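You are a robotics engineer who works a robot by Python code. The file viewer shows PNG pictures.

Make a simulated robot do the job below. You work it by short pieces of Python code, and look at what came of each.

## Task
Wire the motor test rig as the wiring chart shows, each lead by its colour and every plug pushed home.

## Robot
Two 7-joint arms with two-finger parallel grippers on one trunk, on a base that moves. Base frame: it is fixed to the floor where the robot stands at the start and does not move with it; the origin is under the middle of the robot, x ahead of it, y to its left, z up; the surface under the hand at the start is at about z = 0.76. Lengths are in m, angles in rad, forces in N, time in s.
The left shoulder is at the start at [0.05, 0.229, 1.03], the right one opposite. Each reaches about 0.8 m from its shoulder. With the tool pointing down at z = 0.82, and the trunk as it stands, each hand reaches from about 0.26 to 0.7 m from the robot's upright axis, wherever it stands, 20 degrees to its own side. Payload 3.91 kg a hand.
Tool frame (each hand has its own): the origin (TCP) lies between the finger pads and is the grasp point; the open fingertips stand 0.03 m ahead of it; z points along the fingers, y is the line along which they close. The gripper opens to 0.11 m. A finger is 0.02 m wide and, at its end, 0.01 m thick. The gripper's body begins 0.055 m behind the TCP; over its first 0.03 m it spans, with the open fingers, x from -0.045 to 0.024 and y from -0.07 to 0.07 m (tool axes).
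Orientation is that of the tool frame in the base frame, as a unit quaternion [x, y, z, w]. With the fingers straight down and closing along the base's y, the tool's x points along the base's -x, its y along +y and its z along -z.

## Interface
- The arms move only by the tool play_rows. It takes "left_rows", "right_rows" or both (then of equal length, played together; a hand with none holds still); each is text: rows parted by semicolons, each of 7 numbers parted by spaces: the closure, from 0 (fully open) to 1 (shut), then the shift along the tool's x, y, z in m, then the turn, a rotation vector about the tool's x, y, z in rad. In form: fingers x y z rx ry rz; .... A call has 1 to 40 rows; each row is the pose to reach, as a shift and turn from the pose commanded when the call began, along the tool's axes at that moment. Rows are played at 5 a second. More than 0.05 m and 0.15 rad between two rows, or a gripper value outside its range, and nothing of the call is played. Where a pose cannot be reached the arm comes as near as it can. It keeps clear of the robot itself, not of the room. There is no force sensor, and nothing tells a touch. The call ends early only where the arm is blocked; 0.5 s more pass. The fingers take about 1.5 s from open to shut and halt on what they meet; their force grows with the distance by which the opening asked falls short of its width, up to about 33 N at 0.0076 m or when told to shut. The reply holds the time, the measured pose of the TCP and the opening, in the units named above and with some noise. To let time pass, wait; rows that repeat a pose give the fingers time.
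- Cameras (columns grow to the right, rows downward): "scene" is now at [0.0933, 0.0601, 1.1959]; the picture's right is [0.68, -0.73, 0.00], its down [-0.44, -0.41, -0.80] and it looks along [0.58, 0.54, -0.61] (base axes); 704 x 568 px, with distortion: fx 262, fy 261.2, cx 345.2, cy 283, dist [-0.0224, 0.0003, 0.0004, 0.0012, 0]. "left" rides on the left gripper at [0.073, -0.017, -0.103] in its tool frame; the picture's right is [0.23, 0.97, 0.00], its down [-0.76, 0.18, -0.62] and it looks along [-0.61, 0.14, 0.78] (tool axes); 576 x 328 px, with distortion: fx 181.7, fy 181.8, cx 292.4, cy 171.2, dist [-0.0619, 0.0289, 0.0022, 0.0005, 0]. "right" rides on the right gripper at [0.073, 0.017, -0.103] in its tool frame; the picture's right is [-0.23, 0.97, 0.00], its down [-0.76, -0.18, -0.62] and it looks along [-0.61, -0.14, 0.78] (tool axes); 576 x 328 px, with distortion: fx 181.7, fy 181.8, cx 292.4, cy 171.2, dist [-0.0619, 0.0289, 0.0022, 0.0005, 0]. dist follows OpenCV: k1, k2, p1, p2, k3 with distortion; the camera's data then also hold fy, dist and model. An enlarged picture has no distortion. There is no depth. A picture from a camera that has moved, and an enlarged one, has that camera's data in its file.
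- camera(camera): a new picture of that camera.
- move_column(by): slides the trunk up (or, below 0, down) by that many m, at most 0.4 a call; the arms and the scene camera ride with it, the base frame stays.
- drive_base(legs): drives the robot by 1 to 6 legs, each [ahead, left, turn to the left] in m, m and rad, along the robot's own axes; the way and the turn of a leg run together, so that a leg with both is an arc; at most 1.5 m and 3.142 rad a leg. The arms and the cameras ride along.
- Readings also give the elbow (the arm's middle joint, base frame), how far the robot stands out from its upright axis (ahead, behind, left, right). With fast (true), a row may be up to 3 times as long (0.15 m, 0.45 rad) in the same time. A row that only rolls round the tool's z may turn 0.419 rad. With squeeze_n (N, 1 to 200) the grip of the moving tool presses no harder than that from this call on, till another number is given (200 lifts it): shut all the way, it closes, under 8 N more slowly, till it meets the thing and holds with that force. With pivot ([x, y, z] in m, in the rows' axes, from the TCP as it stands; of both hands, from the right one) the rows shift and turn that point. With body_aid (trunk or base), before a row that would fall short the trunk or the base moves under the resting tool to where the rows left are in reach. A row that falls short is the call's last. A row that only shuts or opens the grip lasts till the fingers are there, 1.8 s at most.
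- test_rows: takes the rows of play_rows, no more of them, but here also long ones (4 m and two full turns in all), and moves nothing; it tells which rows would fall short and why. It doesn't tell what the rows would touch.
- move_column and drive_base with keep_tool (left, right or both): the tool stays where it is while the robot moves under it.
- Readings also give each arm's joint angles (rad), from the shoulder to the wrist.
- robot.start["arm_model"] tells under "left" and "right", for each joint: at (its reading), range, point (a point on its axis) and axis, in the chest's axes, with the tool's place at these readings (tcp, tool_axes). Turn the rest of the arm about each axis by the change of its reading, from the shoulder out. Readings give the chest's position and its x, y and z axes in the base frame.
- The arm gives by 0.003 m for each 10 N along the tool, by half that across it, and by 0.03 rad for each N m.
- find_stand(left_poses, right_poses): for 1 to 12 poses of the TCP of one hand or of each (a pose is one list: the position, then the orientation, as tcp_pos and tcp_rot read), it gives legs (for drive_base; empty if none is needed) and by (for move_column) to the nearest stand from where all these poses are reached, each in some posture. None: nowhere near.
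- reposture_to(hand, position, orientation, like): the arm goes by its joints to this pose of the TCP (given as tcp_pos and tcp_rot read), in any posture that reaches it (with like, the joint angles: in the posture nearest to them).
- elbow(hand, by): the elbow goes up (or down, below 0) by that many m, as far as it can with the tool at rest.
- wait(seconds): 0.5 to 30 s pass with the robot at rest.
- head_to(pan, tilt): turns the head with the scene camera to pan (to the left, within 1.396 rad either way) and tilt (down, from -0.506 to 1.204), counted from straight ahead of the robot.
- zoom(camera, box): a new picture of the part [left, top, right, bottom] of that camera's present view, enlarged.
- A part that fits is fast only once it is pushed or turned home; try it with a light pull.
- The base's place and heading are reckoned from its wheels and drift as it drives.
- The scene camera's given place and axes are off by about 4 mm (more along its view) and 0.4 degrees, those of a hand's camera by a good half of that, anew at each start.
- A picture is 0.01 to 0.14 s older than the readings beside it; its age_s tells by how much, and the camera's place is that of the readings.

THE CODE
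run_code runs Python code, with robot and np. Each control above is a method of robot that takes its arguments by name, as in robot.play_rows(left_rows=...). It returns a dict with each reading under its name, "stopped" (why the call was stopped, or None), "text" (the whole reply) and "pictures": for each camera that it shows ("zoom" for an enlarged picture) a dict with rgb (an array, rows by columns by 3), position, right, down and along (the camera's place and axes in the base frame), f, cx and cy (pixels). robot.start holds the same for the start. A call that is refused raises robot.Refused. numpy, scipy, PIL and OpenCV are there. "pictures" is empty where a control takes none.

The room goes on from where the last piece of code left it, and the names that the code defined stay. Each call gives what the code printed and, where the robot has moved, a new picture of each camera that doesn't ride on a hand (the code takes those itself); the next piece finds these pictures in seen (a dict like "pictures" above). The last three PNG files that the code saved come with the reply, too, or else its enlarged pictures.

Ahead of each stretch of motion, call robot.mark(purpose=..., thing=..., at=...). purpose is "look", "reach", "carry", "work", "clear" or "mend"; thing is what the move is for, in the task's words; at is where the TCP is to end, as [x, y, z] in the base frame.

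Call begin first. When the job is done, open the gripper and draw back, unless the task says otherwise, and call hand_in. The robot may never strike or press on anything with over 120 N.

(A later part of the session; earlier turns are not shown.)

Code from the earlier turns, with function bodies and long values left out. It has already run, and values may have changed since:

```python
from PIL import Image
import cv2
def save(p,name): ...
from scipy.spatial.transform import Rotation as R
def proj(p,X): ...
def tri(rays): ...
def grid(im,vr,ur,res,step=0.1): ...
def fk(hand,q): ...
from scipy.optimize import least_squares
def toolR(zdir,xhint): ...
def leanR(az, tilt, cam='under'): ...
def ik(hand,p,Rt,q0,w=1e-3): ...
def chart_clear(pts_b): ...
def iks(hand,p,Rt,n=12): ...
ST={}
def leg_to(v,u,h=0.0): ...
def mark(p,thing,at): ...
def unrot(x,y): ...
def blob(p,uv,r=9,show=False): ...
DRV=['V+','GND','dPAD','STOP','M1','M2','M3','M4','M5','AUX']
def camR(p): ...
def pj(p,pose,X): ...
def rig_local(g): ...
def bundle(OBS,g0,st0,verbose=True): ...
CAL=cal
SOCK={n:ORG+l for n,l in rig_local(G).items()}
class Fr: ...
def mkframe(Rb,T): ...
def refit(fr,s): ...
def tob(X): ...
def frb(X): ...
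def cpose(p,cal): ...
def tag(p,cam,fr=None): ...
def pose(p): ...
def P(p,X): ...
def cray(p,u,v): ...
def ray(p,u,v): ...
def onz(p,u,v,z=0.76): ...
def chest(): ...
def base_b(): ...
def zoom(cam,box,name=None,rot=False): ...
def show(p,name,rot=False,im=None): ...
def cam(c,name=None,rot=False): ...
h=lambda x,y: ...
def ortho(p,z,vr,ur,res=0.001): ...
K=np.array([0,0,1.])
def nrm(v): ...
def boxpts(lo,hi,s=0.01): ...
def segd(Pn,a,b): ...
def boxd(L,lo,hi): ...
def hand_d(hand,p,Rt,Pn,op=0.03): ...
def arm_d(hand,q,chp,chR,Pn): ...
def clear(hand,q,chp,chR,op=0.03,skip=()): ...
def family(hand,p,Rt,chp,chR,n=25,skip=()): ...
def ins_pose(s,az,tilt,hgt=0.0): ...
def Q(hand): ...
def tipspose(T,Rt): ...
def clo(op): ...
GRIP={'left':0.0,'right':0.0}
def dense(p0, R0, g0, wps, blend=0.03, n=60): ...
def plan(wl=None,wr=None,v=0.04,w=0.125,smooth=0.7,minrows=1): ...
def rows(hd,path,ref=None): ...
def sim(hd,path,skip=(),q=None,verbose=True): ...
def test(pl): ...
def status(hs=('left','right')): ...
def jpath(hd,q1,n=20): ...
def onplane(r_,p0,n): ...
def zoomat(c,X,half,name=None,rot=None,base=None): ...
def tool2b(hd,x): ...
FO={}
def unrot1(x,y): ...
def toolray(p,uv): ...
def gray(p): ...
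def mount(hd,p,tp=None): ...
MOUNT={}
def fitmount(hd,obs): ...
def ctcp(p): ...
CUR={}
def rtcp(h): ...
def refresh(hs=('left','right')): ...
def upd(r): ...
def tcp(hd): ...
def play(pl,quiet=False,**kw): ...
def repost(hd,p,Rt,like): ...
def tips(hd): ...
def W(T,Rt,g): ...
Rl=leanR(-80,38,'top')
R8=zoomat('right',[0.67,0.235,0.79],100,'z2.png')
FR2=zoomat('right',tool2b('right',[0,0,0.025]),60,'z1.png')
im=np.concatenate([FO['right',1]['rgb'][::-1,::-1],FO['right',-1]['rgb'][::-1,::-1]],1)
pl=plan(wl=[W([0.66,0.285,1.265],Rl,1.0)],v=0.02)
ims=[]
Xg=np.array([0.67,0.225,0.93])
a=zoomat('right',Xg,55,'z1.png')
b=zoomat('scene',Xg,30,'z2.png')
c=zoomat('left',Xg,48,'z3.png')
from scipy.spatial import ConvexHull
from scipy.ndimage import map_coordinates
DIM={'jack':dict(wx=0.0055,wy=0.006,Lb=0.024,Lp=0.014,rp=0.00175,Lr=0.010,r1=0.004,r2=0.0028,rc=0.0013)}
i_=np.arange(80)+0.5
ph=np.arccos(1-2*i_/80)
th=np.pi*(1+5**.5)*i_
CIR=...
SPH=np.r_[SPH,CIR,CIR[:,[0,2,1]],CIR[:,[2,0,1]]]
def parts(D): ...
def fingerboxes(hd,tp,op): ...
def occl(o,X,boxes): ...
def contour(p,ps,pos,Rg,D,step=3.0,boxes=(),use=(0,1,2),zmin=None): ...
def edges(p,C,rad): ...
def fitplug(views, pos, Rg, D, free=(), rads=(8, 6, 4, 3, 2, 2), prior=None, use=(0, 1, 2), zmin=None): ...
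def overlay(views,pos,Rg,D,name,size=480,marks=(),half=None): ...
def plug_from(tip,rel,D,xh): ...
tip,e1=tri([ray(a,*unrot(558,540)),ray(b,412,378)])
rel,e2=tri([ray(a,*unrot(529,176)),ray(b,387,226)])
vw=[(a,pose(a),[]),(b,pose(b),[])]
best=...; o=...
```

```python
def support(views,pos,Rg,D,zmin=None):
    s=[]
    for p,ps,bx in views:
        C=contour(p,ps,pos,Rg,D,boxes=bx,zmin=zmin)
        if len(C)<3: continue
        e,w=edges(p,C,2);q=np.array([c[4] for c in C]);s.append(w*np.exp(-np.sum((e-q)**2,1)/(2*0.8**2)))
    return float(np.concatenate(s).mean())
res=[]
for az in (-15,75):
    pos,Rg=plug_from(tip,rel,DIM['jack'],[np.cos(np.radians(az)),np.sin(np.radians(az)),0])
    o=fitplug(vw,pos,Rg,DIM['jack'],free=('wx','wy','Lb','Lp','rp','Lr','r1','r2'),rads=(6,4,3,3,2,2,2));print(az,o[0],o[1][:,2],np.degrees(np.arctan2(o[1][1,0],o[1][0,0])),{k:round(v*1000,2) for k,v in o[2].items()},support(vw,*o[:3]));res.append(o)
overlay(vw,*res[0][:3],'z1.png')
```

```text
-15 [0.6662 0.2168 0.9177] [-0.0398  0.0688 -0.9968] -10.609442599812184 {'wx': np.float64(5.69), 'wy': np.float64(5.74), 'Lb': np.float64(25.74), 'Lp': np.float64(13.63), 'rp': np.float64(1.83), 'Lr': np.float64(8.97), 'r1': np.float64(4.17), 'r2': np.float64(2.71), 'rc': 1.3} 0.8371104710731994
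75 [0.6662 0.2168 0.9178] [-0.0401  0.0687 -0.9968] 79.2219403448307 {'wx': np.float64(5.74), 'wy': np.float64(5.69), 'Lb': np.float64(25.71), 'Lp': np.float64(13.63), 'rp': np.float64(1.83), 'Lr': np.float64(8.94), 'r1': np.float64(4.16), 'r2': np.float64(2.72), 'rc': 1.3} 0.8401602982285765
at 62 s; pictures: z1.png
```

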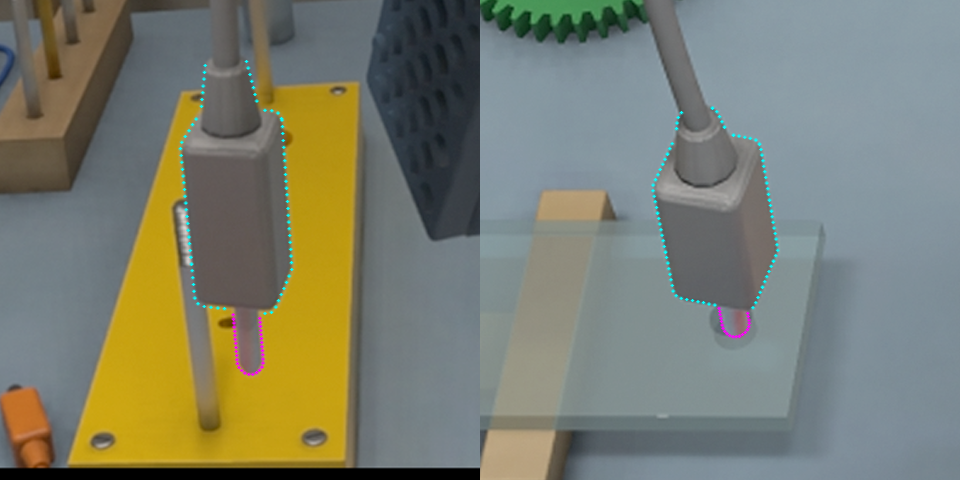

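```python
DIM['jack'].update(wx=0.0057,wy=0.0057,Lb=0.0257,Lp=0.0137,rp=0.0018,Lr=0.009,r1=0.00415,r2=0.0027)
def in_tool(pic,pos,Rg):
    p,Rt=ctcp(pic);return Rt.T@(pos-p),Rt.T@Rg
def from_tool(hd,pos,Rg):
    p,Rt=tcp(hd);return p+Rt@pos,Rt@Rg
def grasp_pose(pos,Rg,az,alpha=35,back=0.0105,over=0.002):
    ax=Rg[:,2];e=np.array([np.cos(np.radians(az)),np.sin(np.radians(az)),0]);e=nrm(e-ax*(e@ax));t=np.radians(alpha)
    Rt=toolR(np.cos(t)*ax-np.sin(t)*e,np.cos(t)*e+np.sin(t)*ax);return pos-back*ax-over*e,Rt
def tview(p,op=None):
    # a hand camera's picture in its own tool frame
    return (p,tuple(MOUNT[p['cam']]),fingerboxes(p['cam'],(np.zeros(3),np.eye(3)),op if op is not None else ST[p['cam']+'_opening']))
pos,Rg=from_tool('right',*in_tool(a,*res[1][:2]))
T,Rt=grasp_pose(pos,Rg,-88)
pl=plan(wr=[W(T,Rt,clo(0.034))],v=0.02);sim('right',pl['right']);test(pl)
mark('reach','grey lead, second plug',pl['right'][-1][0])
play(pl)
pt,Rpt=Rt.T@(pos-tcp('right')[0]),Rt.T@Rg
g=zoomat('right',tool2b('right',pt),48)
o=fitplug([tview(g)],pt,Rpt,DIM['jack'],rads=(14,10,6,4,3,2));print(pt,o[0],o[1][:,2],Rpt[:,2],support([tview(g)],*o[:3]))
overlay([tview(g)],*o[:3],'z1.png',size=600)
b2=zoomat('scene',pos,30,'z2.png')
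```

```text
right 6 rows; ikerr 0.0000 q end [ 1.56  0.1  -2.13  1.45 -0.98  0.41  2.47] elbow [ 0.6   -0.165  1.256] [((0.067, 2), ('chart', 'cam')), ((0.076, 0), ('chart', 'body')), ((0.092, 5), ('chart', 'fore')), ((0.095, 5), ('chart', 'wrist'))]
test: every row is in reach
right end err mm [ 0.6 -0.1  0.8] cam [ 0.6  1.3 -0.5] deg [ 0.04  0.07 -0.01]
[ 0.0077 -0.      0.0375] [0.007  0.0001 0.0387] [ 0.5819 -0.0048  0.8132] [ 0.5736 -0.      0.8192] 0.6828744036388921
at 64 s; pictures: scene, z1.png, z2.png
```

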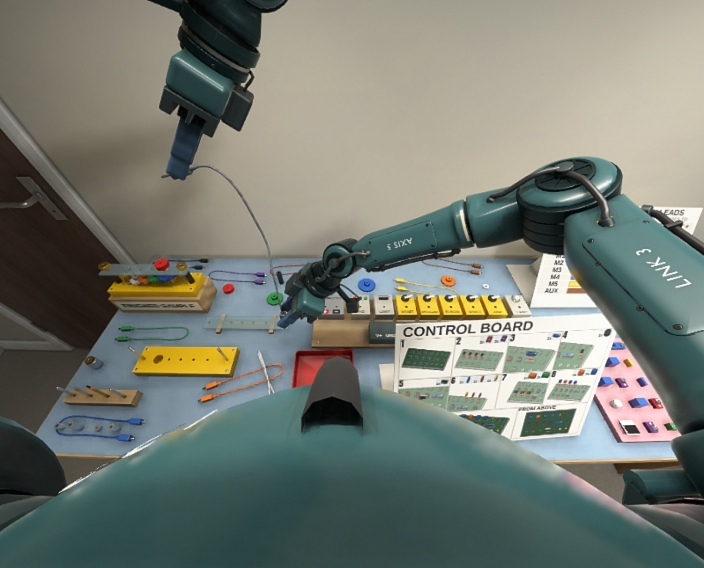

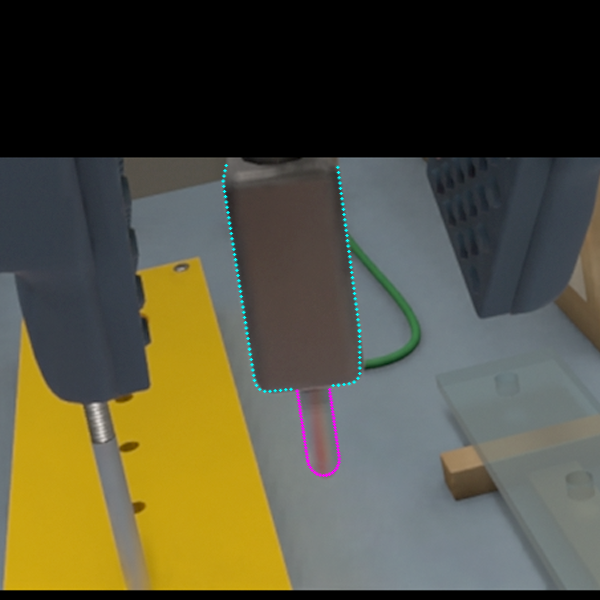

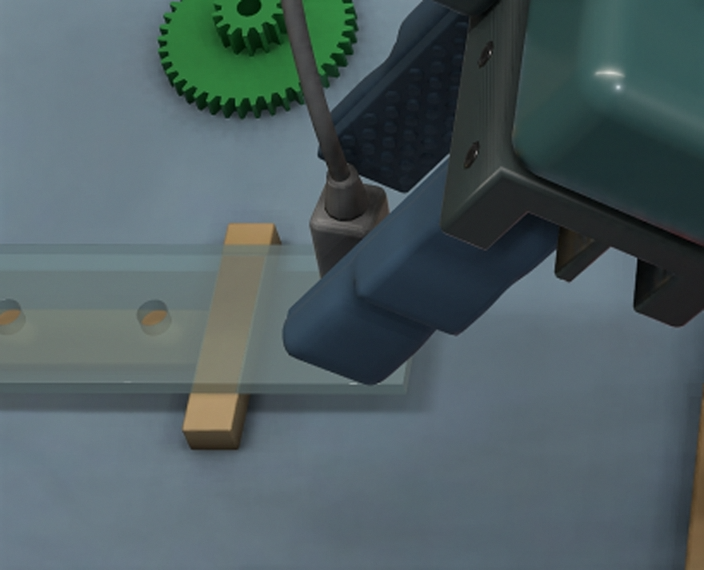

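```python
def grip(hd,g,**kw):
    p0,R0=tcp(hd);return play({hd:[(p0,R0,g)]},quiet=True,**kw)
HELD={}
def fit_held(hd,pt,Rpt,D,name='z1.png',rads=(10,6,4,3,2,2),free=()):
    g=zoomat(hd,tool2b(hd,pt-Rpt[:,2]*0.007),48)
    # squared up with the pads
    z=Rpt[:,2].copy();z[1]=0;R0=toolR(z,np.cross([0,1,0],z));p0=pt.copy();p0[1]=0
    o=fitplug([tview(g)],p0,R0,D,rads=rads,free=free,prior=lambda p,Rg:np.r_[p[1]/0.0004,Rg[1,2]/0.01,Rg[1,0]/0.03])
    print(hd,'held: front',(o[0]*1000).round(2),'alpha %.1f'%np.degrees(np.arctan2(o[1][0,2],o[1][2,2])),'side %.1f'%np.degrees(o[1][1,2]),'support %.2f'%support([tview(g)],*o[:3]),'open',ST[hd+'_opening'])
    if name: overlay([tview(g)],*o[:3],name,size=600)
    HELD[hd]=dict(pos=o[0],R=o[1],D=o[2],pic=g);return o
grip('right',1.0)
fit_held('right',o[0],o[1],DIM['jack'],'z1.png')
aL=np.radians(45);zl=np.array([np.sin(aL),0,np.cos(aL)])
fit_held('left',np.array([0,0,0.03])+0.0085*zl-0.003*np.array([np.cos(aL),0,-np.sin(aL)]),toolR(zl,[1,0,0]),DIM['jack'],'z2.png',rads=(14,10,6,4,3,2,2))
```

```text
right held: front [ 2.08 -1.46 50.24] alpha 39.7 side 2.0 support 0.62 open 0.0106
left held: front [ 2.44  1.24 46.78] alpha 46.5 side -1.3 support 0.83 open 0.0106
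at 65 s; pictures: scene, z1.png, z2.png
```

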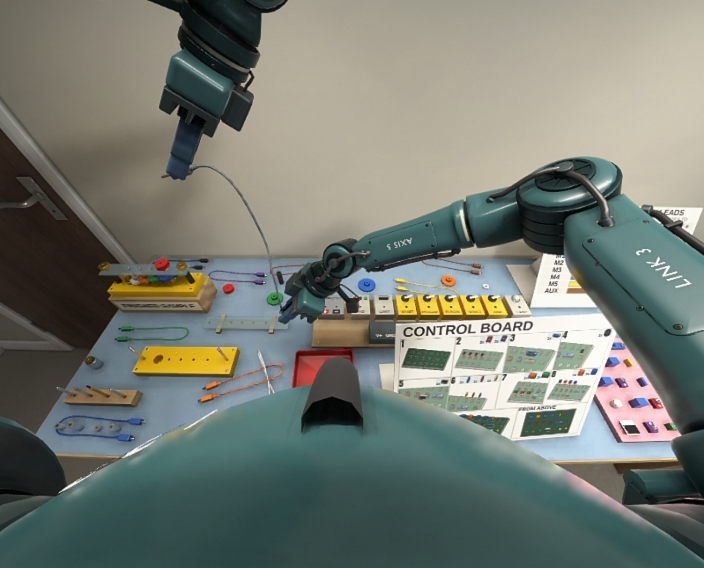

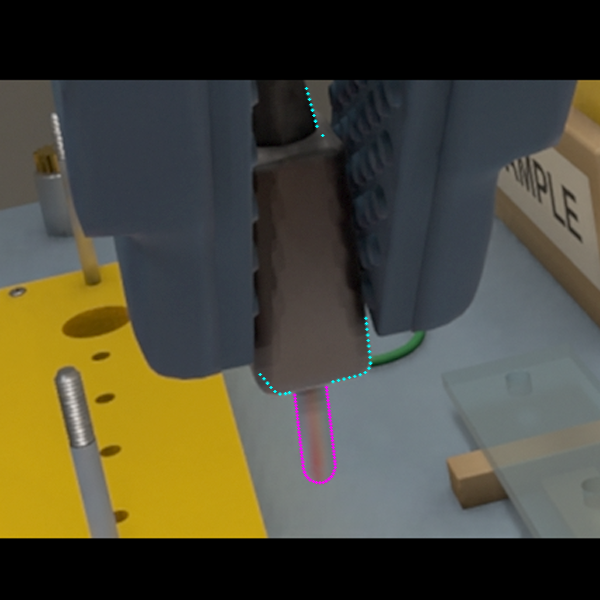

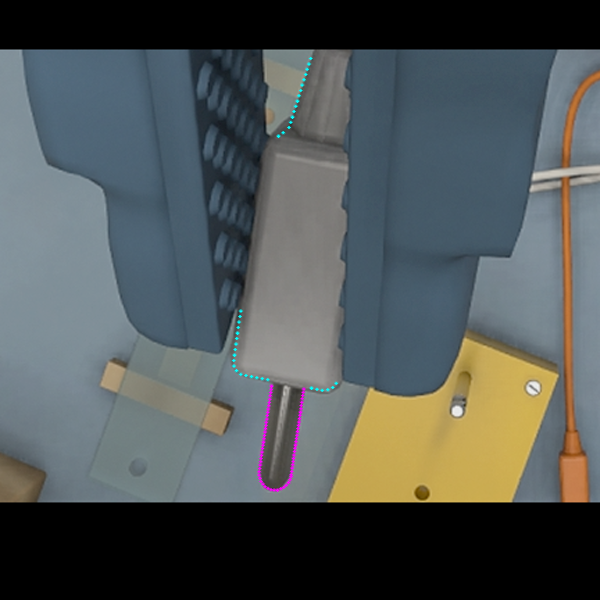

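```python
def fit_held(hd,pt,Rpt,D,name='z1.png',rads=(10,6,4,3,2,2),sd=0.0002,sa=0.004):
    g=zoomat(hd,tool2b(hd,pt-Rpt[:,2]*0.007),48)
    z=Rpt[:,2].copy();z[1]=0;R0=toolR(z,np.cross([0,1,0],z));p0=pt.copy();p0[1]=0;vd=nrm(p0-MOUNT[hd][0])
    o=fitplug([tview(g)],p0,R0,D,rads=rads,prior=lambda p,Rg:np.r_[p[1]/0.001,Rg[1,2]/0.01,Rg[1,0]/0.02,(p-p0)@vd/sd*0.5,Rg[:,2]@R0[:,0]/sa])
    print(hd,'held: front',(o[0]*1000).round(2),'alpha %.1f'%np.degrees(np.arctan2(o[1][0,2],o[1][2,2])),'side %.1f'%np.degrees(o[1][1,2]),'support %.2f'%support([tview(g)],*o[:3]),'open',ST[hd+'_opening'])
    if name: overlay([tview(g)],*o[:3],name,size=600)
    HELD[hd]=dict(pos=o[0],R=o[1],D=o[2],pic=g);return o
fit_held('right',(pt+o[0])/2,Rpt,DIM['jack'],None)
fit_held('left',np.array([0,0,0.03])+0.0095*zl-0.002*np.array([np.cos(aL),0,-np.sin(aL)]),toolR(zl,[1,0,0]),DIM['jack'],None)
def plug_pose(hd,tipX,az):
    # tool pose that puts the held plug upright with its pin tip at tipX, hand leaning to azimuth az
    Hh=HELD[hd];z=Hh['R'][:,2];Rl_=toolR(z,[1,0,0]);Rw=toolR(-K,[np.cos(np.radians(az)),np.sin(np.radians(az)),0]);Rt=Rw@Rl_.T
    return np.asarray(tipX)-Rt@(Hh['pos']+z*Hh['D']['Lp']),Rt
def hand_pts(hd,p,Rt):
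    s=1 if hd=='right' else -1
    L=np.r_[boxpts([-.012,-.025,-.055],[.012,.025,.03],0.015),boxpts([-.045,-.07,-.125],[.03,.07,-.055],0.02),np.array([0.084,0.02*s,-0.117])+0.028*SPH[:80:4],np.array([0,0,-.19])+0.05*SPH[:80:3]]
    return L@Rt.T+p
def sim2(pl):
    n=len(next(iter(pl.values())));pa={hd:pl.get(hd,[tcp(hd)+(GRIP[hd],)]*n) for hd in('left','right')}
    qs={hd:sim(hd,pl[hd]) if hd in pl else [Q(hd)]*n for hd in pa};chp,chR=chest();w=[];dl=[]
    for i in range(n):
        for a_,b_ in(('left','right'),('right','left')):
            Pn=hand_pts(b_,*pa[b_][i][:2]);dd=hand_d(a_,*pa[a_][i][:2],Pn,0.11*(1-pa[a_][i][2]));dd.update(arm_d(a_,qs[a_][i],chp,chR,Pn));k=min(dd,key=dd.get);w.append((round(float(dd[k]),3),i,a_,k))
        dl.append(np.linalg.norm(pa['left'][i][0]+0.02*pa['left'][i][1][:,2]-pa['right'][i][0]-0.02*pa['right'][i][1][:,2]))
    print('hands apart',min(w),'grip distance',np.round(dl[::max(1,n//8)],2),'max %.3f'%max(dl));return qs
azR,azL=-62,112
pR,RR=plug_pose('right',SOCK['STOP']+K*0.025,azR);pL,RL=plug_pose('left',SOCK['LIMIT']+K*0.03+np.array([0,0.0,0]),azL)
pl=plan(wl=[W([0.69,0.20,1.13],leanR(-75,5,'top'),1),(pL+np.array([-0.02,0.06,0.09]),RL,1),(pL,RL,1)],
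        wr=[W([0.72,0.07,0.92],leanR(-68,35),1),(pR+np.array([0.005,0.02,0.04]),RR,1),(pR,RR,1)])
sim2(pl);test(pl)
```

```text
right held: front [ 7.2   0.37 38.06] alpha 35.1 side 0.4 support 0.53 open 0.0106
left held: front [ 2.96  1.1  45.5 ] alpha 45.0 side -1.0 support 0.82 open 0.0106
left 17 rows; ikerr 0.0000 q end [ 1.27  0.15 -2.    1.14  1.69 -0.24 -0.28] elbow [0.582 0.334 1.17 ] [((0.036, 16), ('knobs', 'finger')), ((0.05, 16), ('devices', 'finger')), ((0.057, 16), ('driver', 'finger')), ((0.086, 16), ('devices', 'cam'))]
right 17 rows; ikerr 0.0000 q end [ 1.29  0.64 -1.92  1.11 -0.85  1.1   1.23] elbow [ 0.537 -0.323  1.19 ] [((0.044, 16), ('driver', 'finger')), ((0.054, 16), ('devices', 'finger')), ((0.055, 16), ('chart', 'elb')), ((0.055, 16), ('chart', 'fore'))]
hands apart (0.069, 16, 'left', 'finger') grip distance [0.34 0.3  0.26 0.23 0.19 0.17 0.15 0.12 0.11] max 0.336
test: every row is in reach
at 65 s; pictures: scene, 212_zoom.png, 214_zoom.png
```

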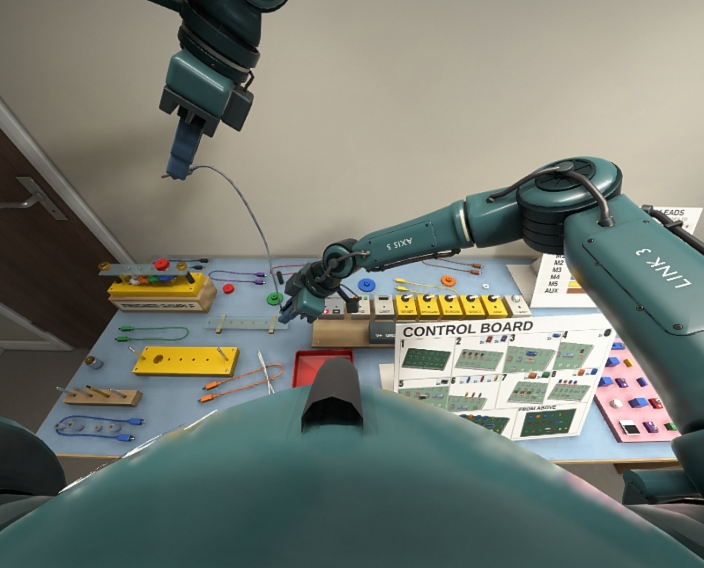

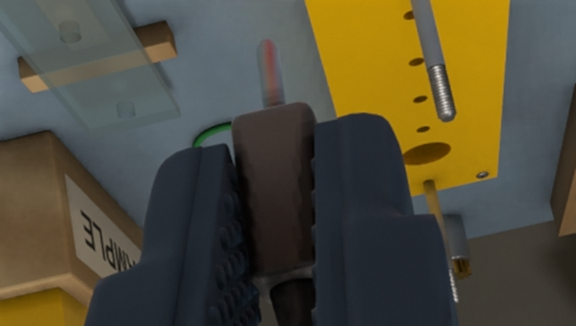

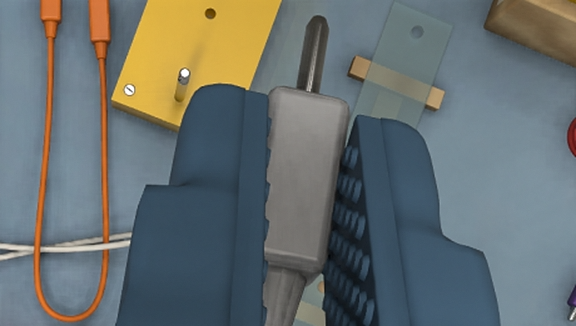

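```python
def fitplug(views,pos,Rg,D,free=(),rads=(8,6,4,3,2,2),prior=None,use=(0,1,2),zmin=None):
    D=dict(D);pos=np.array(pos,float)
    for rad in rads:
        data=[];fs=max(0.7,rad/3)
        for p,ps,bx in views:
            C=contour(p,ps,pos,Rg,D,boxes=bx,use=use,zmin=zmin)
            if len(C)<3: continue
            e,w=edges(p,C,rad);data.append((p,ps,np.array([c[0] for c in C]),np.array([c[1] for c in C]),np.array([c[2] for c in C]),np.array([c[3] for c in C]),np.array([c[5] for c in C]),e,w))
        def f(x):
            D2=dict(D)
            for i,k in enumerate(free): D2[k]=D[k]+x[6+i]
            PT=parts(D2);off=np.cumsum([0]+[len(a) for a in PT]);AP=np.concatenate(PT);R2=Rg@R.from_rotvec(x[3:6]).as_matrix();p2=pos+x[:3];res=[]
            for p,ps,k,a,b,t,n,e,w in data:
                X=AP[off[k]+a]*(1-t[:,None])+AP[off[k]+b]*t[:,None];r=((pj(p,ps,X@R2.T+p2)-e)*n).sum(1)
                res.append(w*np.sign(r)*fs*np.sqrt(np.log1p((r/fs)**2)))
            res.append(np.r_[x[:3]/0.004,x[3:6]/0.15,x[6:]/0.001]*0.5)
            if prior: res.append(prior(p2,R2))
            return np.concatenate(res)
        s=least_squares(f,np.zeros(6+len(free)),x_scale=np.r_[[.001]*3,[.03]*3,[.0003]*len(free)],max_nfev=15);x=s.x
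        pos=pos+x[:3];Rg=Rg@R.from_rotvec(x[3:6]).as_matrix()
        for i,k in enumerate(free): D[k]+=x[6+i]
    return pos,Rg,D,float(np.median(np.abs(s.fun)))
fit_held('right',(pt+o[0])/2,Rpt,DIM['jack'],None)
fit_held('left',np.array([0,0,0.03])+0.0095*zl-0.002*np.array([np.cos(aL),0,-np.sin(aL)]),toolR(zl,[1,0,0]),DIM['jack'],None)
azR,azL=-62,104
pR,RR=plug_pose('right',SOCK['STOP']+K*0.016,azR);pL,RL=plug_pose('left',SOCK['LIMIT']+K*0.02,azL)
pl=plan(wl=[W([0.69,0.20,1.13],leanR(-75,5,'top'),1),(pL+np.array([-0.02,0.06,0.09]),RL,1),(pL,RL,1)],
        wr=[W([0.72,0.07,0.92],leanR(-68,35),1),(pR+np.array([0.005,0.02,0.045]),RR,1),(pR,RR,1)],v=0.033,w=0.11)
sim2(pl);test(pl)
mark('carry','grey lead to STOP and LIMIT',pR)
play(pl);status()
a=cam('left','z1.png',True);b=cam('right','z2.png',True)
```

```text
right held: front [ 7.15  0.14 38.12] alpha 35.0 side -0.2 support 0.49 open 0.0106
left held: front [ 5.87  0.25 39.09] alpha 44.9 side -0.3 support 0.57 open 0.0106
left 19 rows; ikerr 0.0000 q end [ 1.13  0.11 -1.77  0.93  2.   -0.47 -0.9 ] elbow [0.568 0.321 1.134] [((0.023, 18), ('knobs', 'finger')), ((0.037, 18), ('devices', 'finger')), ((0.049, 18), ('driver', 'finger')), ((0.064, 18), ('devices', 'cam'))]
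right 19 rows; ikerr 0.0000 q end [ 1.27  0.62 -1.92  1.07 -0.85  1.11  1.22] elbow [ 0.539 -0.317  1.184] [((0.035, 18), ('driver', 'finger')), ((0.047, 18), ('devices', 'finger')), ((0.048, 18), ('chart', 'elb')), ((0.051, 18), ('chart', 'fore'))]
hands apart (0.068, 18, 'left', 'finger') grip distance [0.34 0.3  0.27 0.24 0.21 0.18 0.15 0.14 0.12 0.11] max 0.337
test: every row is in reach
left end err mm [ 0.9 -0.6  1.8] cam [-0.6 -1.   3.6] deg [-0.36  0.14  0.13]
right end err mm [-0.8  0.4  0.1] cam [ 1.1  0.6 -0.5] deg [ 0.08 -0.18  0.24]
left tips [ 0.7862 -0.0299  0.8446] open 0.0106 q [ 1.13  0.11 -1.76  0.93  2.   -0.47 -0.9 ] elbow [0.568 0.322 1.131] [(0.025, 'knobs', 'finger'), (0.04, 'devices', 'finger')]
right tips [ 0.7106 -0.1049  0.8408] open 0.0106 q [ 1.26  0.62 -1.9   1.07 -0.87  1.12  1.22] elbow [ 0.541 -0.315  1.185] [(0.035, 'driver', 'finger'), (0.046, 'chart', 'elb')]
t 68.7 chest [0.2392 0.0764 1.2689]
at 69 s; pictures: scene, z1.png, z2.png
```

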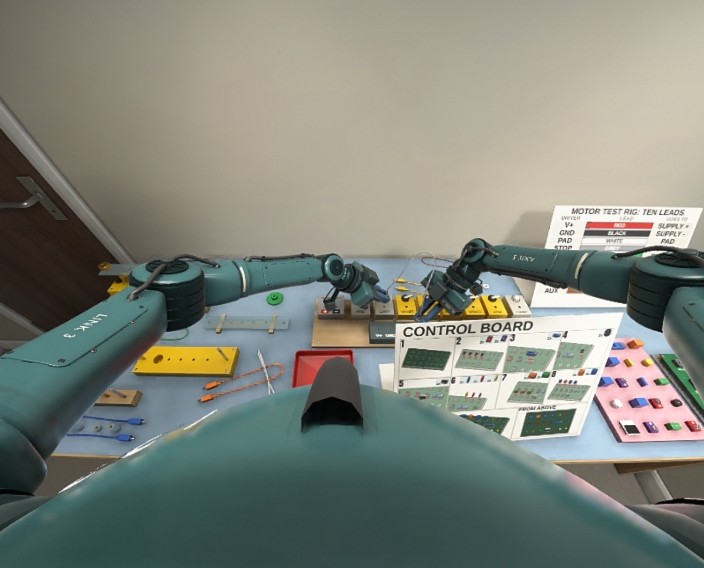

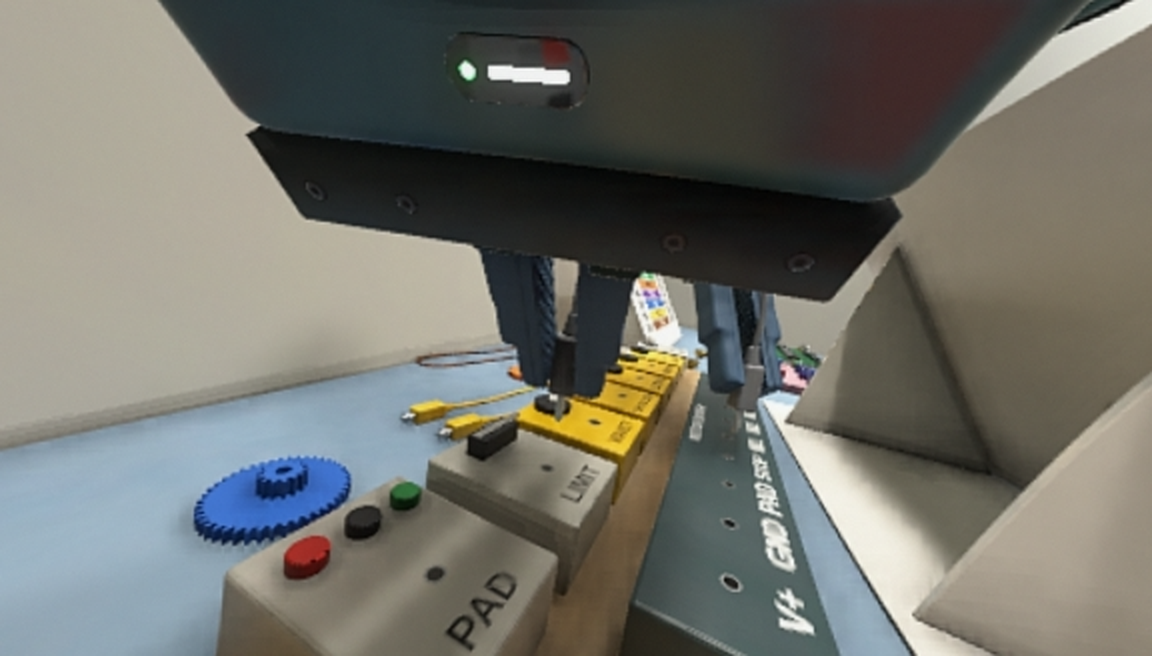

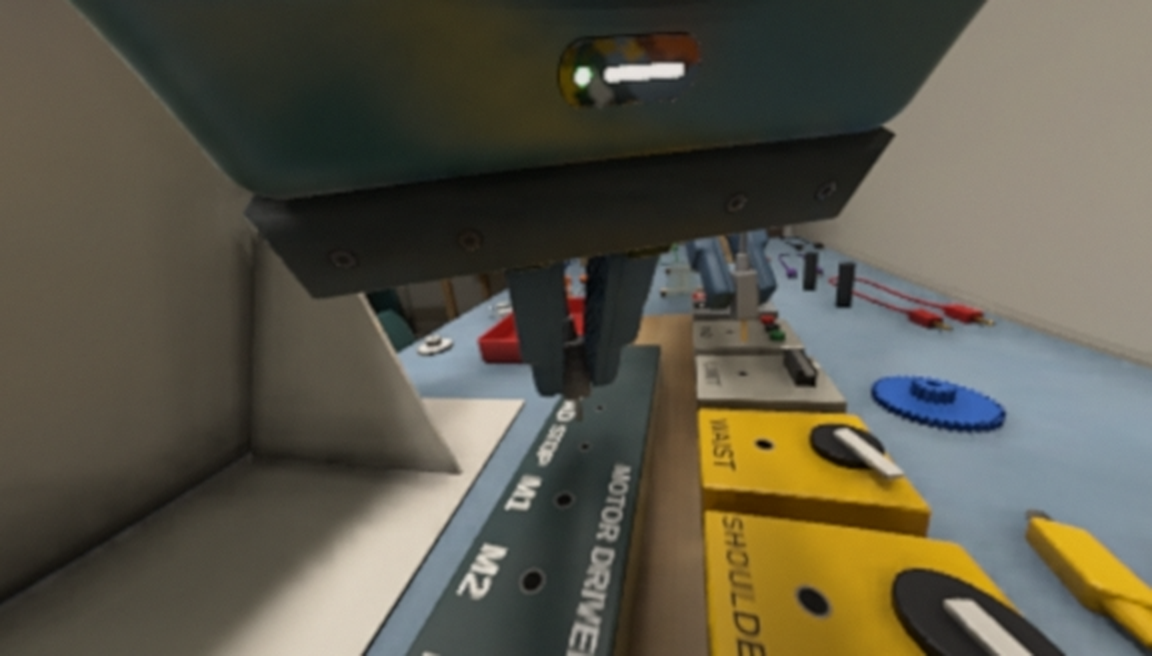

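```python
V={}
for c in ('left','right'):
    for s in ('LIMIT','STOP'):
        V[c,s]=zoomat(c,SOCK[s]+K*0.024,48,base=CUR[c])
def big(p): return cv2.resize(p['rgb'][::-1,::-1],None,fx=1.3,fy=1.3,interpolation=cv2.INTER_CUBIC)
Image.fromarray(np.concatenate([np.concatenate([big(V[c,s]) for s in ('LIMIT','STOP')],1) for c in ('left','right')],0)).save('z1.png')
sc=zoomat('scene',SOCK['LIMIT']+K*0.03,58,'z2.png')
```

```text
at 69 s; pictures: z1.png, z2.png
```

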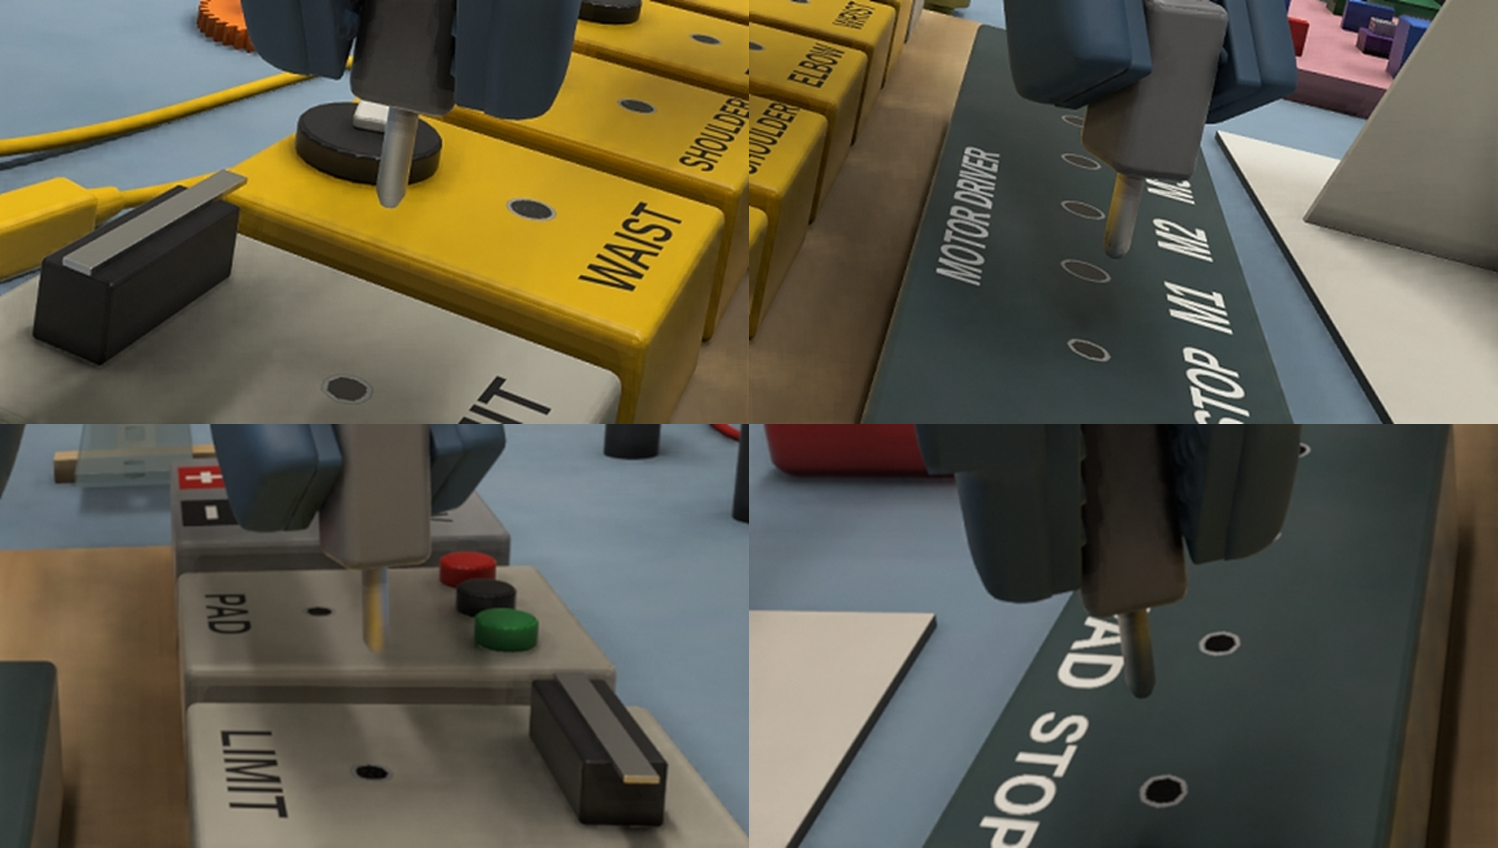

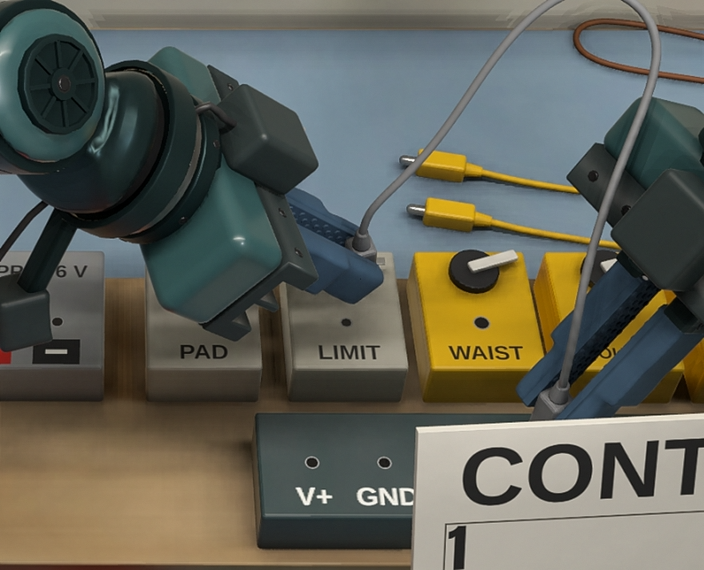

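```python
def rsock(n): return 0.002 if n in('dPAD','STOP','PAD','LIMIT') else 0.0023 if n in('V+','GND','S+','S-') else 0.003
def patch(p,ps,X,half=0.009,res=0.00015):
    s=np.arange(-half,half+1e-9,res);Vv,Uu=np.meshgrid(X[0]+s,X[1]+s,indexing='ij')
    uv=pj(p,ps,np.stack([Vv,Uu,np.full_like(Vv,X[2])],-1).reshape(-1,3)).reshape(Vv.shape+(2,)).astype(np.float32)
    return cv2.remap(np.sqrt(gray(p)),uv[...,0],uv[...,1],cv2.INTER_CUBIC,borderMode=cv2.BORDER_REPLICATE),s
def find_socket(p,ps,n,half=0.010):
    res=0.00015;im,s=patch(p,ps,SOCK[n],half,res);r=rsock(n);k=int((r+0.0016)/res);t=np.arange(-k,k+1)*res;rr=np.hypot(*np.meshgrid(t,t))
    bg=0.45 if n in DRV else 1.0
    tp=cv2.GaussianBlur(np.where(rr<r,0,np.where(rr<r+0.0007,1.0 if n in DRV else 0.85,bg)).astype(np.float32),(0,0),1.8)
    m=cv2.matchTemplate(im,tp,cv2.TM_CCOEFF_NORMED);i,j=np.unravel_index(m.argmax(),m.shape)
    if not(0<i<m.shape[0]-1 and 0<j<m.shape[1]-1): return None,0
    di=0.5*(m[i-1,j]-m[i+1,j])/(m[i-1,j]-2*m[i,j]+m[i+1,j]);dj=0.5*(m[i,j-1]-m[i,j+1])/(m[i,j-1]-2*m[i,j]+m[i,j+1])
    return pj(p,ps,SOCK[n]+np.array([s[k]+(i+di)*res,s[k]+(j+dj)*res,0])),float(m[i,j])
PLUGGED={}
def register(c,have=(),skip=(),maxd=None,verbose=True,minq=0.8,half=0.010,sp=0.002,sr=0.005):
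    base=cam(c);ps0=pose(base);pics=list(have);obs=[];H_,W_=base['rgb'].shape[:2]
    bx=fingerboxes('left',tcp('left'),ST['left_opening'])+fingerboxes('right',tcp('right'),ST['right_opening'])
    for n in SOCK:
        X=SOCK[n];cc=(X-ps0[0])@ps0[1]
        if n in skip or n in PLUGGED or cc[2]<0.03 or abs(cc[0])>1.6*cc[2] or abs(cc[1])>1.1*cc[2]: continue
        dist=np.linalg.norm(X-ps0[0])
        if (ps0[0][2]-X[2])/dist<0.2 or dist>(maxd or (1.0 if c=='scene' else 0.45)): continue
        uv=pj(base,ps0,X)
        if not(8<uv[0]<W_-8 and 8<uv[1]<H_-8) or occl(ps0[0],X[None],bx)[0]: continue
        ok=[]
        for p in pics:
            q=pj(p,ps0,X);m=p['f']*0.008/cc[2]
            if m<q[0]<W_-m and m*0.7<q[1]<H_-m*0.7: ok.append(p)
        if not ok: ok=[zoomat(c,X,58 if c=='scene' else 48,base=base)];pics+=ok
        uv,q=find_socket(ok[0],ps0,n,half)
        if q>minq: obs.append((ok[0],n,uv,q))
    def mk(x): return ps0[0]+x[:3],R.from_rotvec(x[3:]).as_matrix()@ps0[1]
    def f(x):
        r=np.ravel([(pj(p,mk(x),SOCK[n])-uv)/0.4 for p,n,uv,q in obs]);r=np.sign(r)*3*np.sqrt(np.log1p((r/3)**2))
        return np.r_[r,x[:3]/sp,x[3:]/sr]
    if not obs: print(c,'no sockets');return ps0,[]
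    s=least_squares(f,np.zeros(6),x_scale=0.001);ps=mk(s.x)
    if verbose: print(c,'reg shift mm',(s.x[:3]*1000).round(1),'deg',np.degrees(s.x[3:]).round(2),' '.join('%s(%.2f,%.1fpx)'%(n,q,np.linalg.norm(pj(p,ps,SOCK[n])-uv)) for p,n,uv,q in obs))
    for p in pics: p['pose']=ps
    base['pose']=ps;REG[c]=base
    return ps,obs
REG={};RO={}
for c in('left','right'): RO[c]=register(c,have=[V[c,'LIMIT'],V[c,'STOP']])
RO['scene']=register('scene',have=[sc])
for hd in('left','right'): print(hd,'tool by rig - cmd',((ctcp(REG[hd])[0]-tcp(hd)[0])*1000).round(1),np.degrees(R.from_matrix(ctcp(REG[hd])[1]@tcp(hd)[1].T).as_rotvec()).round(2))
```

```text
left reg shift mm [-0.3 -0.7 -2.5] deg [-0.05 -0.06  0.13] V+(0.83,0.2px) GND(0.85,0.3px) PAD(0.89,0.1px) LIMIT(0.91,0.3px) WAIST(0.95,0.0px)
right reg shift mm [-2.  -2.5 -0.6] deg [ 0.07 -0.17 -0.15] dPAD(0.88,0.4px) STOP(0.85,0.4px) M1(0.86,0.2px) M2(0.84,0.3px) PAD(0.97,0.3px) LIMIT(0.98,0.2px) WAIST(0.98,0.2px) SHOULDER(0.96,0.1px)
scene reg shift mm [ 0.1 -1.  -0.1] deg [0.08 0.03 0.04] V+(0.94,0.1px) GND(0.94,0.0px) S-(0.89,0.2px) LIMIT(0.97,0.2px) WAIST(0.98,0.0px) JAW(0.98,0.0px) LAMP(0.98,0.1px)
left tool by rig - cmd [-0.5 -1.6  1.2] [-0.48  0.05  0.14]
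right tool by rig - cmd [-0.4 -1.8 -1.1] [ 0.08 -0.31 -0.27]
at 69 s; pictures: 247_zoom.png, 248_zoom.png, 249_zoom.png
```

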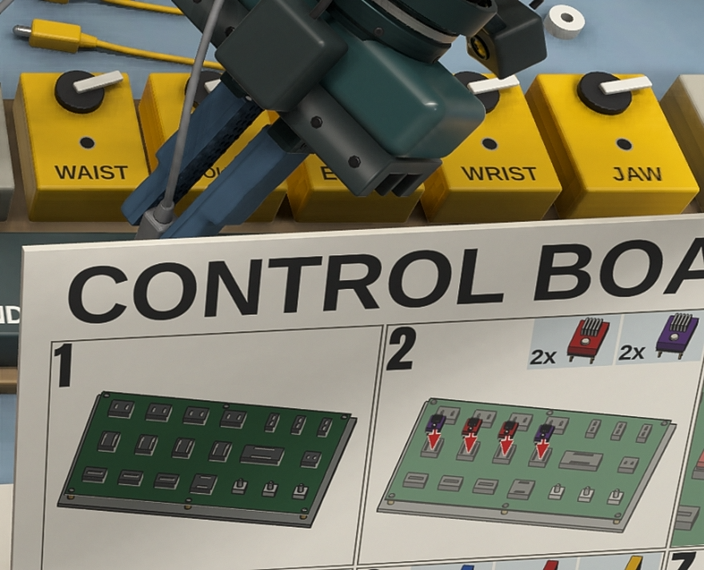

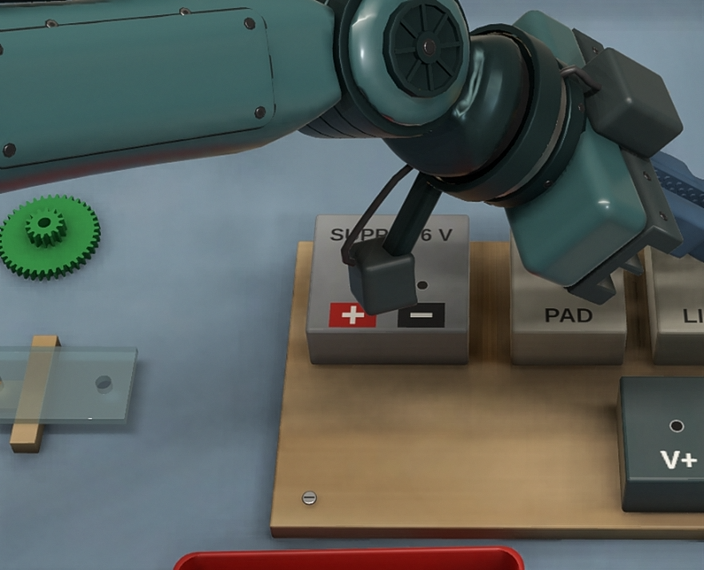

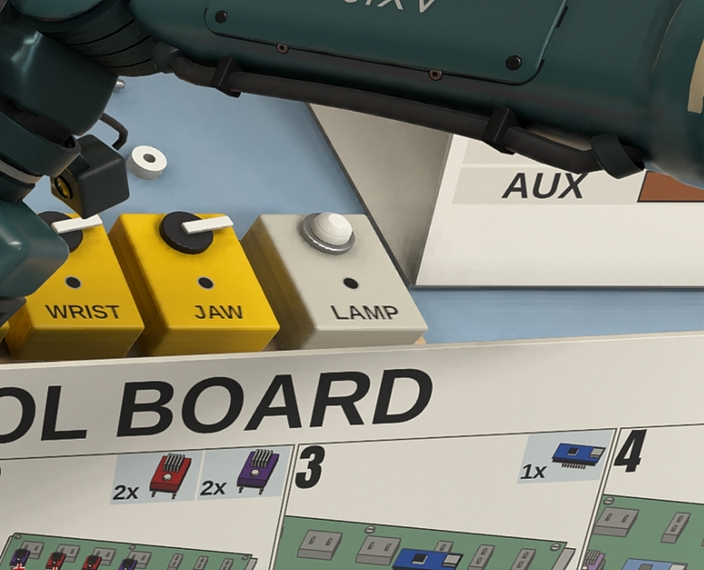

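```python
def allboxes():
    B=[]
    for hd in('left','right'): B+=fingerboxes(hd,ctcp(REG[hd]) if hd in REG else tcp(hd),ST[hd+'_opening'])
    return B
def stereo(hd,pics,name,free=(),rads=(10,7,5,3,2,2),zmin=None):
    tp,tR=ctcp(REG[hd]);Hh=HELD[hd];pos=tp+tR@Hh['pos'];Rg=tR@Hh['R'];bx=allboxes()
    vw=[(p,pose(p),bx) for p in pics]
    o=fitplug(vw,pos,Rg,Hh['D'],free=free,rads=rads,zmin=zmin,prior=lambda p,G_:np.r_[G_[:,2]@tR[:,1]/0.01,G_[:,0]@tR[:,1]/0.03])
    pt,Rpt=tR.T@(o[0]-tp),tR.T@o[1]
    print(hd,'in tool',(pt*1000).round(2),'was',(Hh['pos']*1000).round(2),'alpha %.1f'%np.degrees(np.arctan2(Rpt[0,2],Rpt[2,2])),'axis',o[1][:,2].round(3),'support',[round(support([v],*o[:3]),2) for v in vw])
    if name: overlay(vw,*o[:3],name)
    return o,pt,Rpt
oL=stereo('left',[V['left','LIMIT'],V['right','LIMIT'],sc],'z1.png');oR=stereo('right',[V['right','STOP'],V['left','STOP'],sc],'z2.png')
for o,s in((oL,'LIMIT'),(oR,'STOP')): print(s,'tip-socket mm',((o[0][0]+o[0][1][:,2]*o[0][2]['Lp']-SOCK[s])*1000).round(2))
```

```text
left in tool [ 5.59  0.27 39.47] was [ 5.87  0.25 39.09] alpha 40.4 axis [ 0.024 -0.082 -0.996] support [0.77, 0.64, 0.82]
right in tool [ 7.02  0.25 38.75] was [ 7.15  0.14 38.12] alpha 35.2 axis [-0.005 -0.008 -1.   ] support [0.69, 0.76, 0.4]
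LIMIT tip-socket mm [-0.04 -3.42 21.38]
STOP tip-socket mm [-0.54 -1.46 14.42]
at 69 s; pictures: z1.png, z2.png
```

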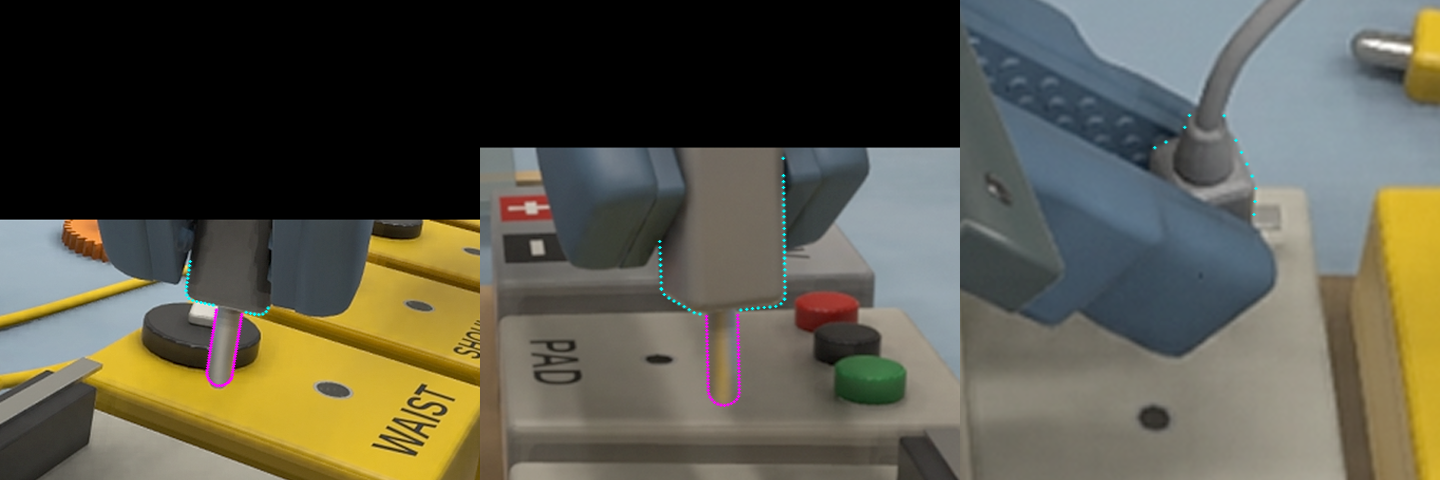

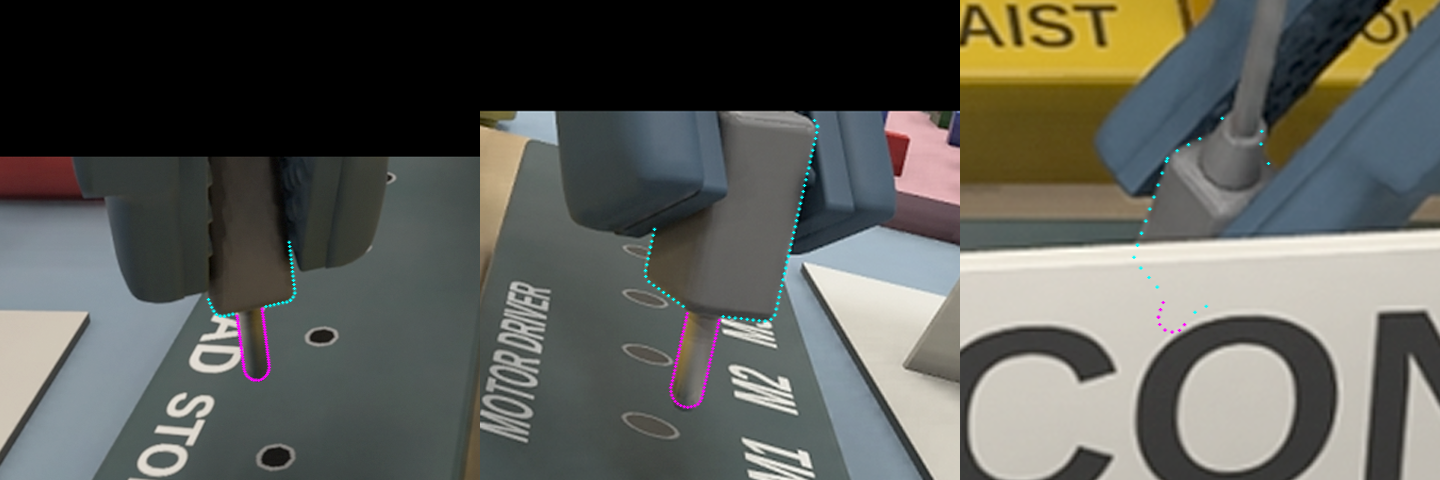

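```python
HELD['left'].update(pos=oL[1],R=oL[2]);HELD['right'].update(pos=oR[1],R=oR[2])
def corrected(hd,des):
    tp,tR=ctcp(REG[hd]);cp,cR=tcp(hd);return cp+cR@(tR.T@(des[0]-tp)),cR@tR.T@des[1]
def tip_now(hd):
    tp,tR=ctcp(REG[hd]);Hh=HELD[hd];return tp+tR@(Hh['pos']+Hh['R'][:,2]*Hh['D']['Lp']),tR@Hh['R'][:,2]
def look_at(jobs,name='z1.png',hgt=0.016,fit=True):
    # jobs: {hand: socket}; registers both hand cameras, reports the pins' offsets
    global V
    V={}
    for c in('left','right'):
        for hd,s in jobs.items(): V[c,s]=zoomat(c,SOCK[s]+K*hgt,48,base=CUR[c])
        register(c,have=[V[c,s] for s in jobs.values()],skip=list(jobs.values()) if hgt<0.02 else (),verbose=False)
    for hd,s in jobs.items():
        t,ax=tip_now(hd);print(hd,s,'tip-socket mm',((t-SOCK[s])*1000).round(2),'axis',ax.round(3))
    rowsi=[]
    for c in('left','right'):
        ims=[]
        for hd,s in jobs.items():
            p=V[c,s];im=p['rgb'].copy();im=cv2.resize(im,None,fx=1.25,fy=1.25,interpolation=cv2.INTER_CUBIC)
            tp,tR=ctcp(REG[hd]);Hh=HELD[hd]
            for cc in contour(p,pose(p),tp+tR@Hh['pos'],tR@Hh['R'],Hh['D'],boxes=allboxes(),step=7,zmin=SOCK[s][2]):
                q=(cc[4]+0.5)*1.25-0.5;cv2.circle(im,(int(q[0]*4),int(q[1]*4)),3,(0,255,255),-1,cv2.LINE_AA,2)
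            for X in SOCK[s]+CIR[::2]*(rsock(s)+0.0007):
                q=(P(p,X)+0.5)*1.25-0.5;cv2.circle(im,(int(q[0]*4),int(q[1]*4)),2,(0,255,0),-1,cv2.LINE_AA,2)
            ims.append(im[::-1,::-1])
        rowsi.append(np.concatenate(ims,1))
    Image.fromarray(np.concatenate(rowsi,0 if len(jobs)>1 else 1)).save(name)
JOB={'left':'LIMIT','right':'STOP'};AZ={'left':azL,'right':azR}
tg={hd:corrected(hd,plug_pose(hd,SOCK[s]+K*0.003,AZ[hd])) for hd,s in JOB.items()}
mark('carry','grey lead to STOP and LIMIT',tg['right'][0])
pl=plan(wl=[tg['left']+(1,)],wr=[tg['right']+(1,)],v=0.008,w=0.04);play(pl)
look_at(JOB)
```

```text
left end err mm [ 0.9 -0.1  2.7] cam [ 0.8 -0.5  1.7] deg [-0.12  0.01 -0.08]
right end err mm [-0.1 -0.1 -1.5] cam [ 0.9 -0.9 -0.4] deg [0.08 0.22 0.05]
left LIMIT tip-socket mm [0.21 0.92 3.25] axis [ 0.002  0.003 -1.   ]
right STOP tip-socket mm [ 0.05 -0.25  2.37] axis [-0.006 -0.001 -1.   ]
at 70 s; pictures: scene, z1.png
```

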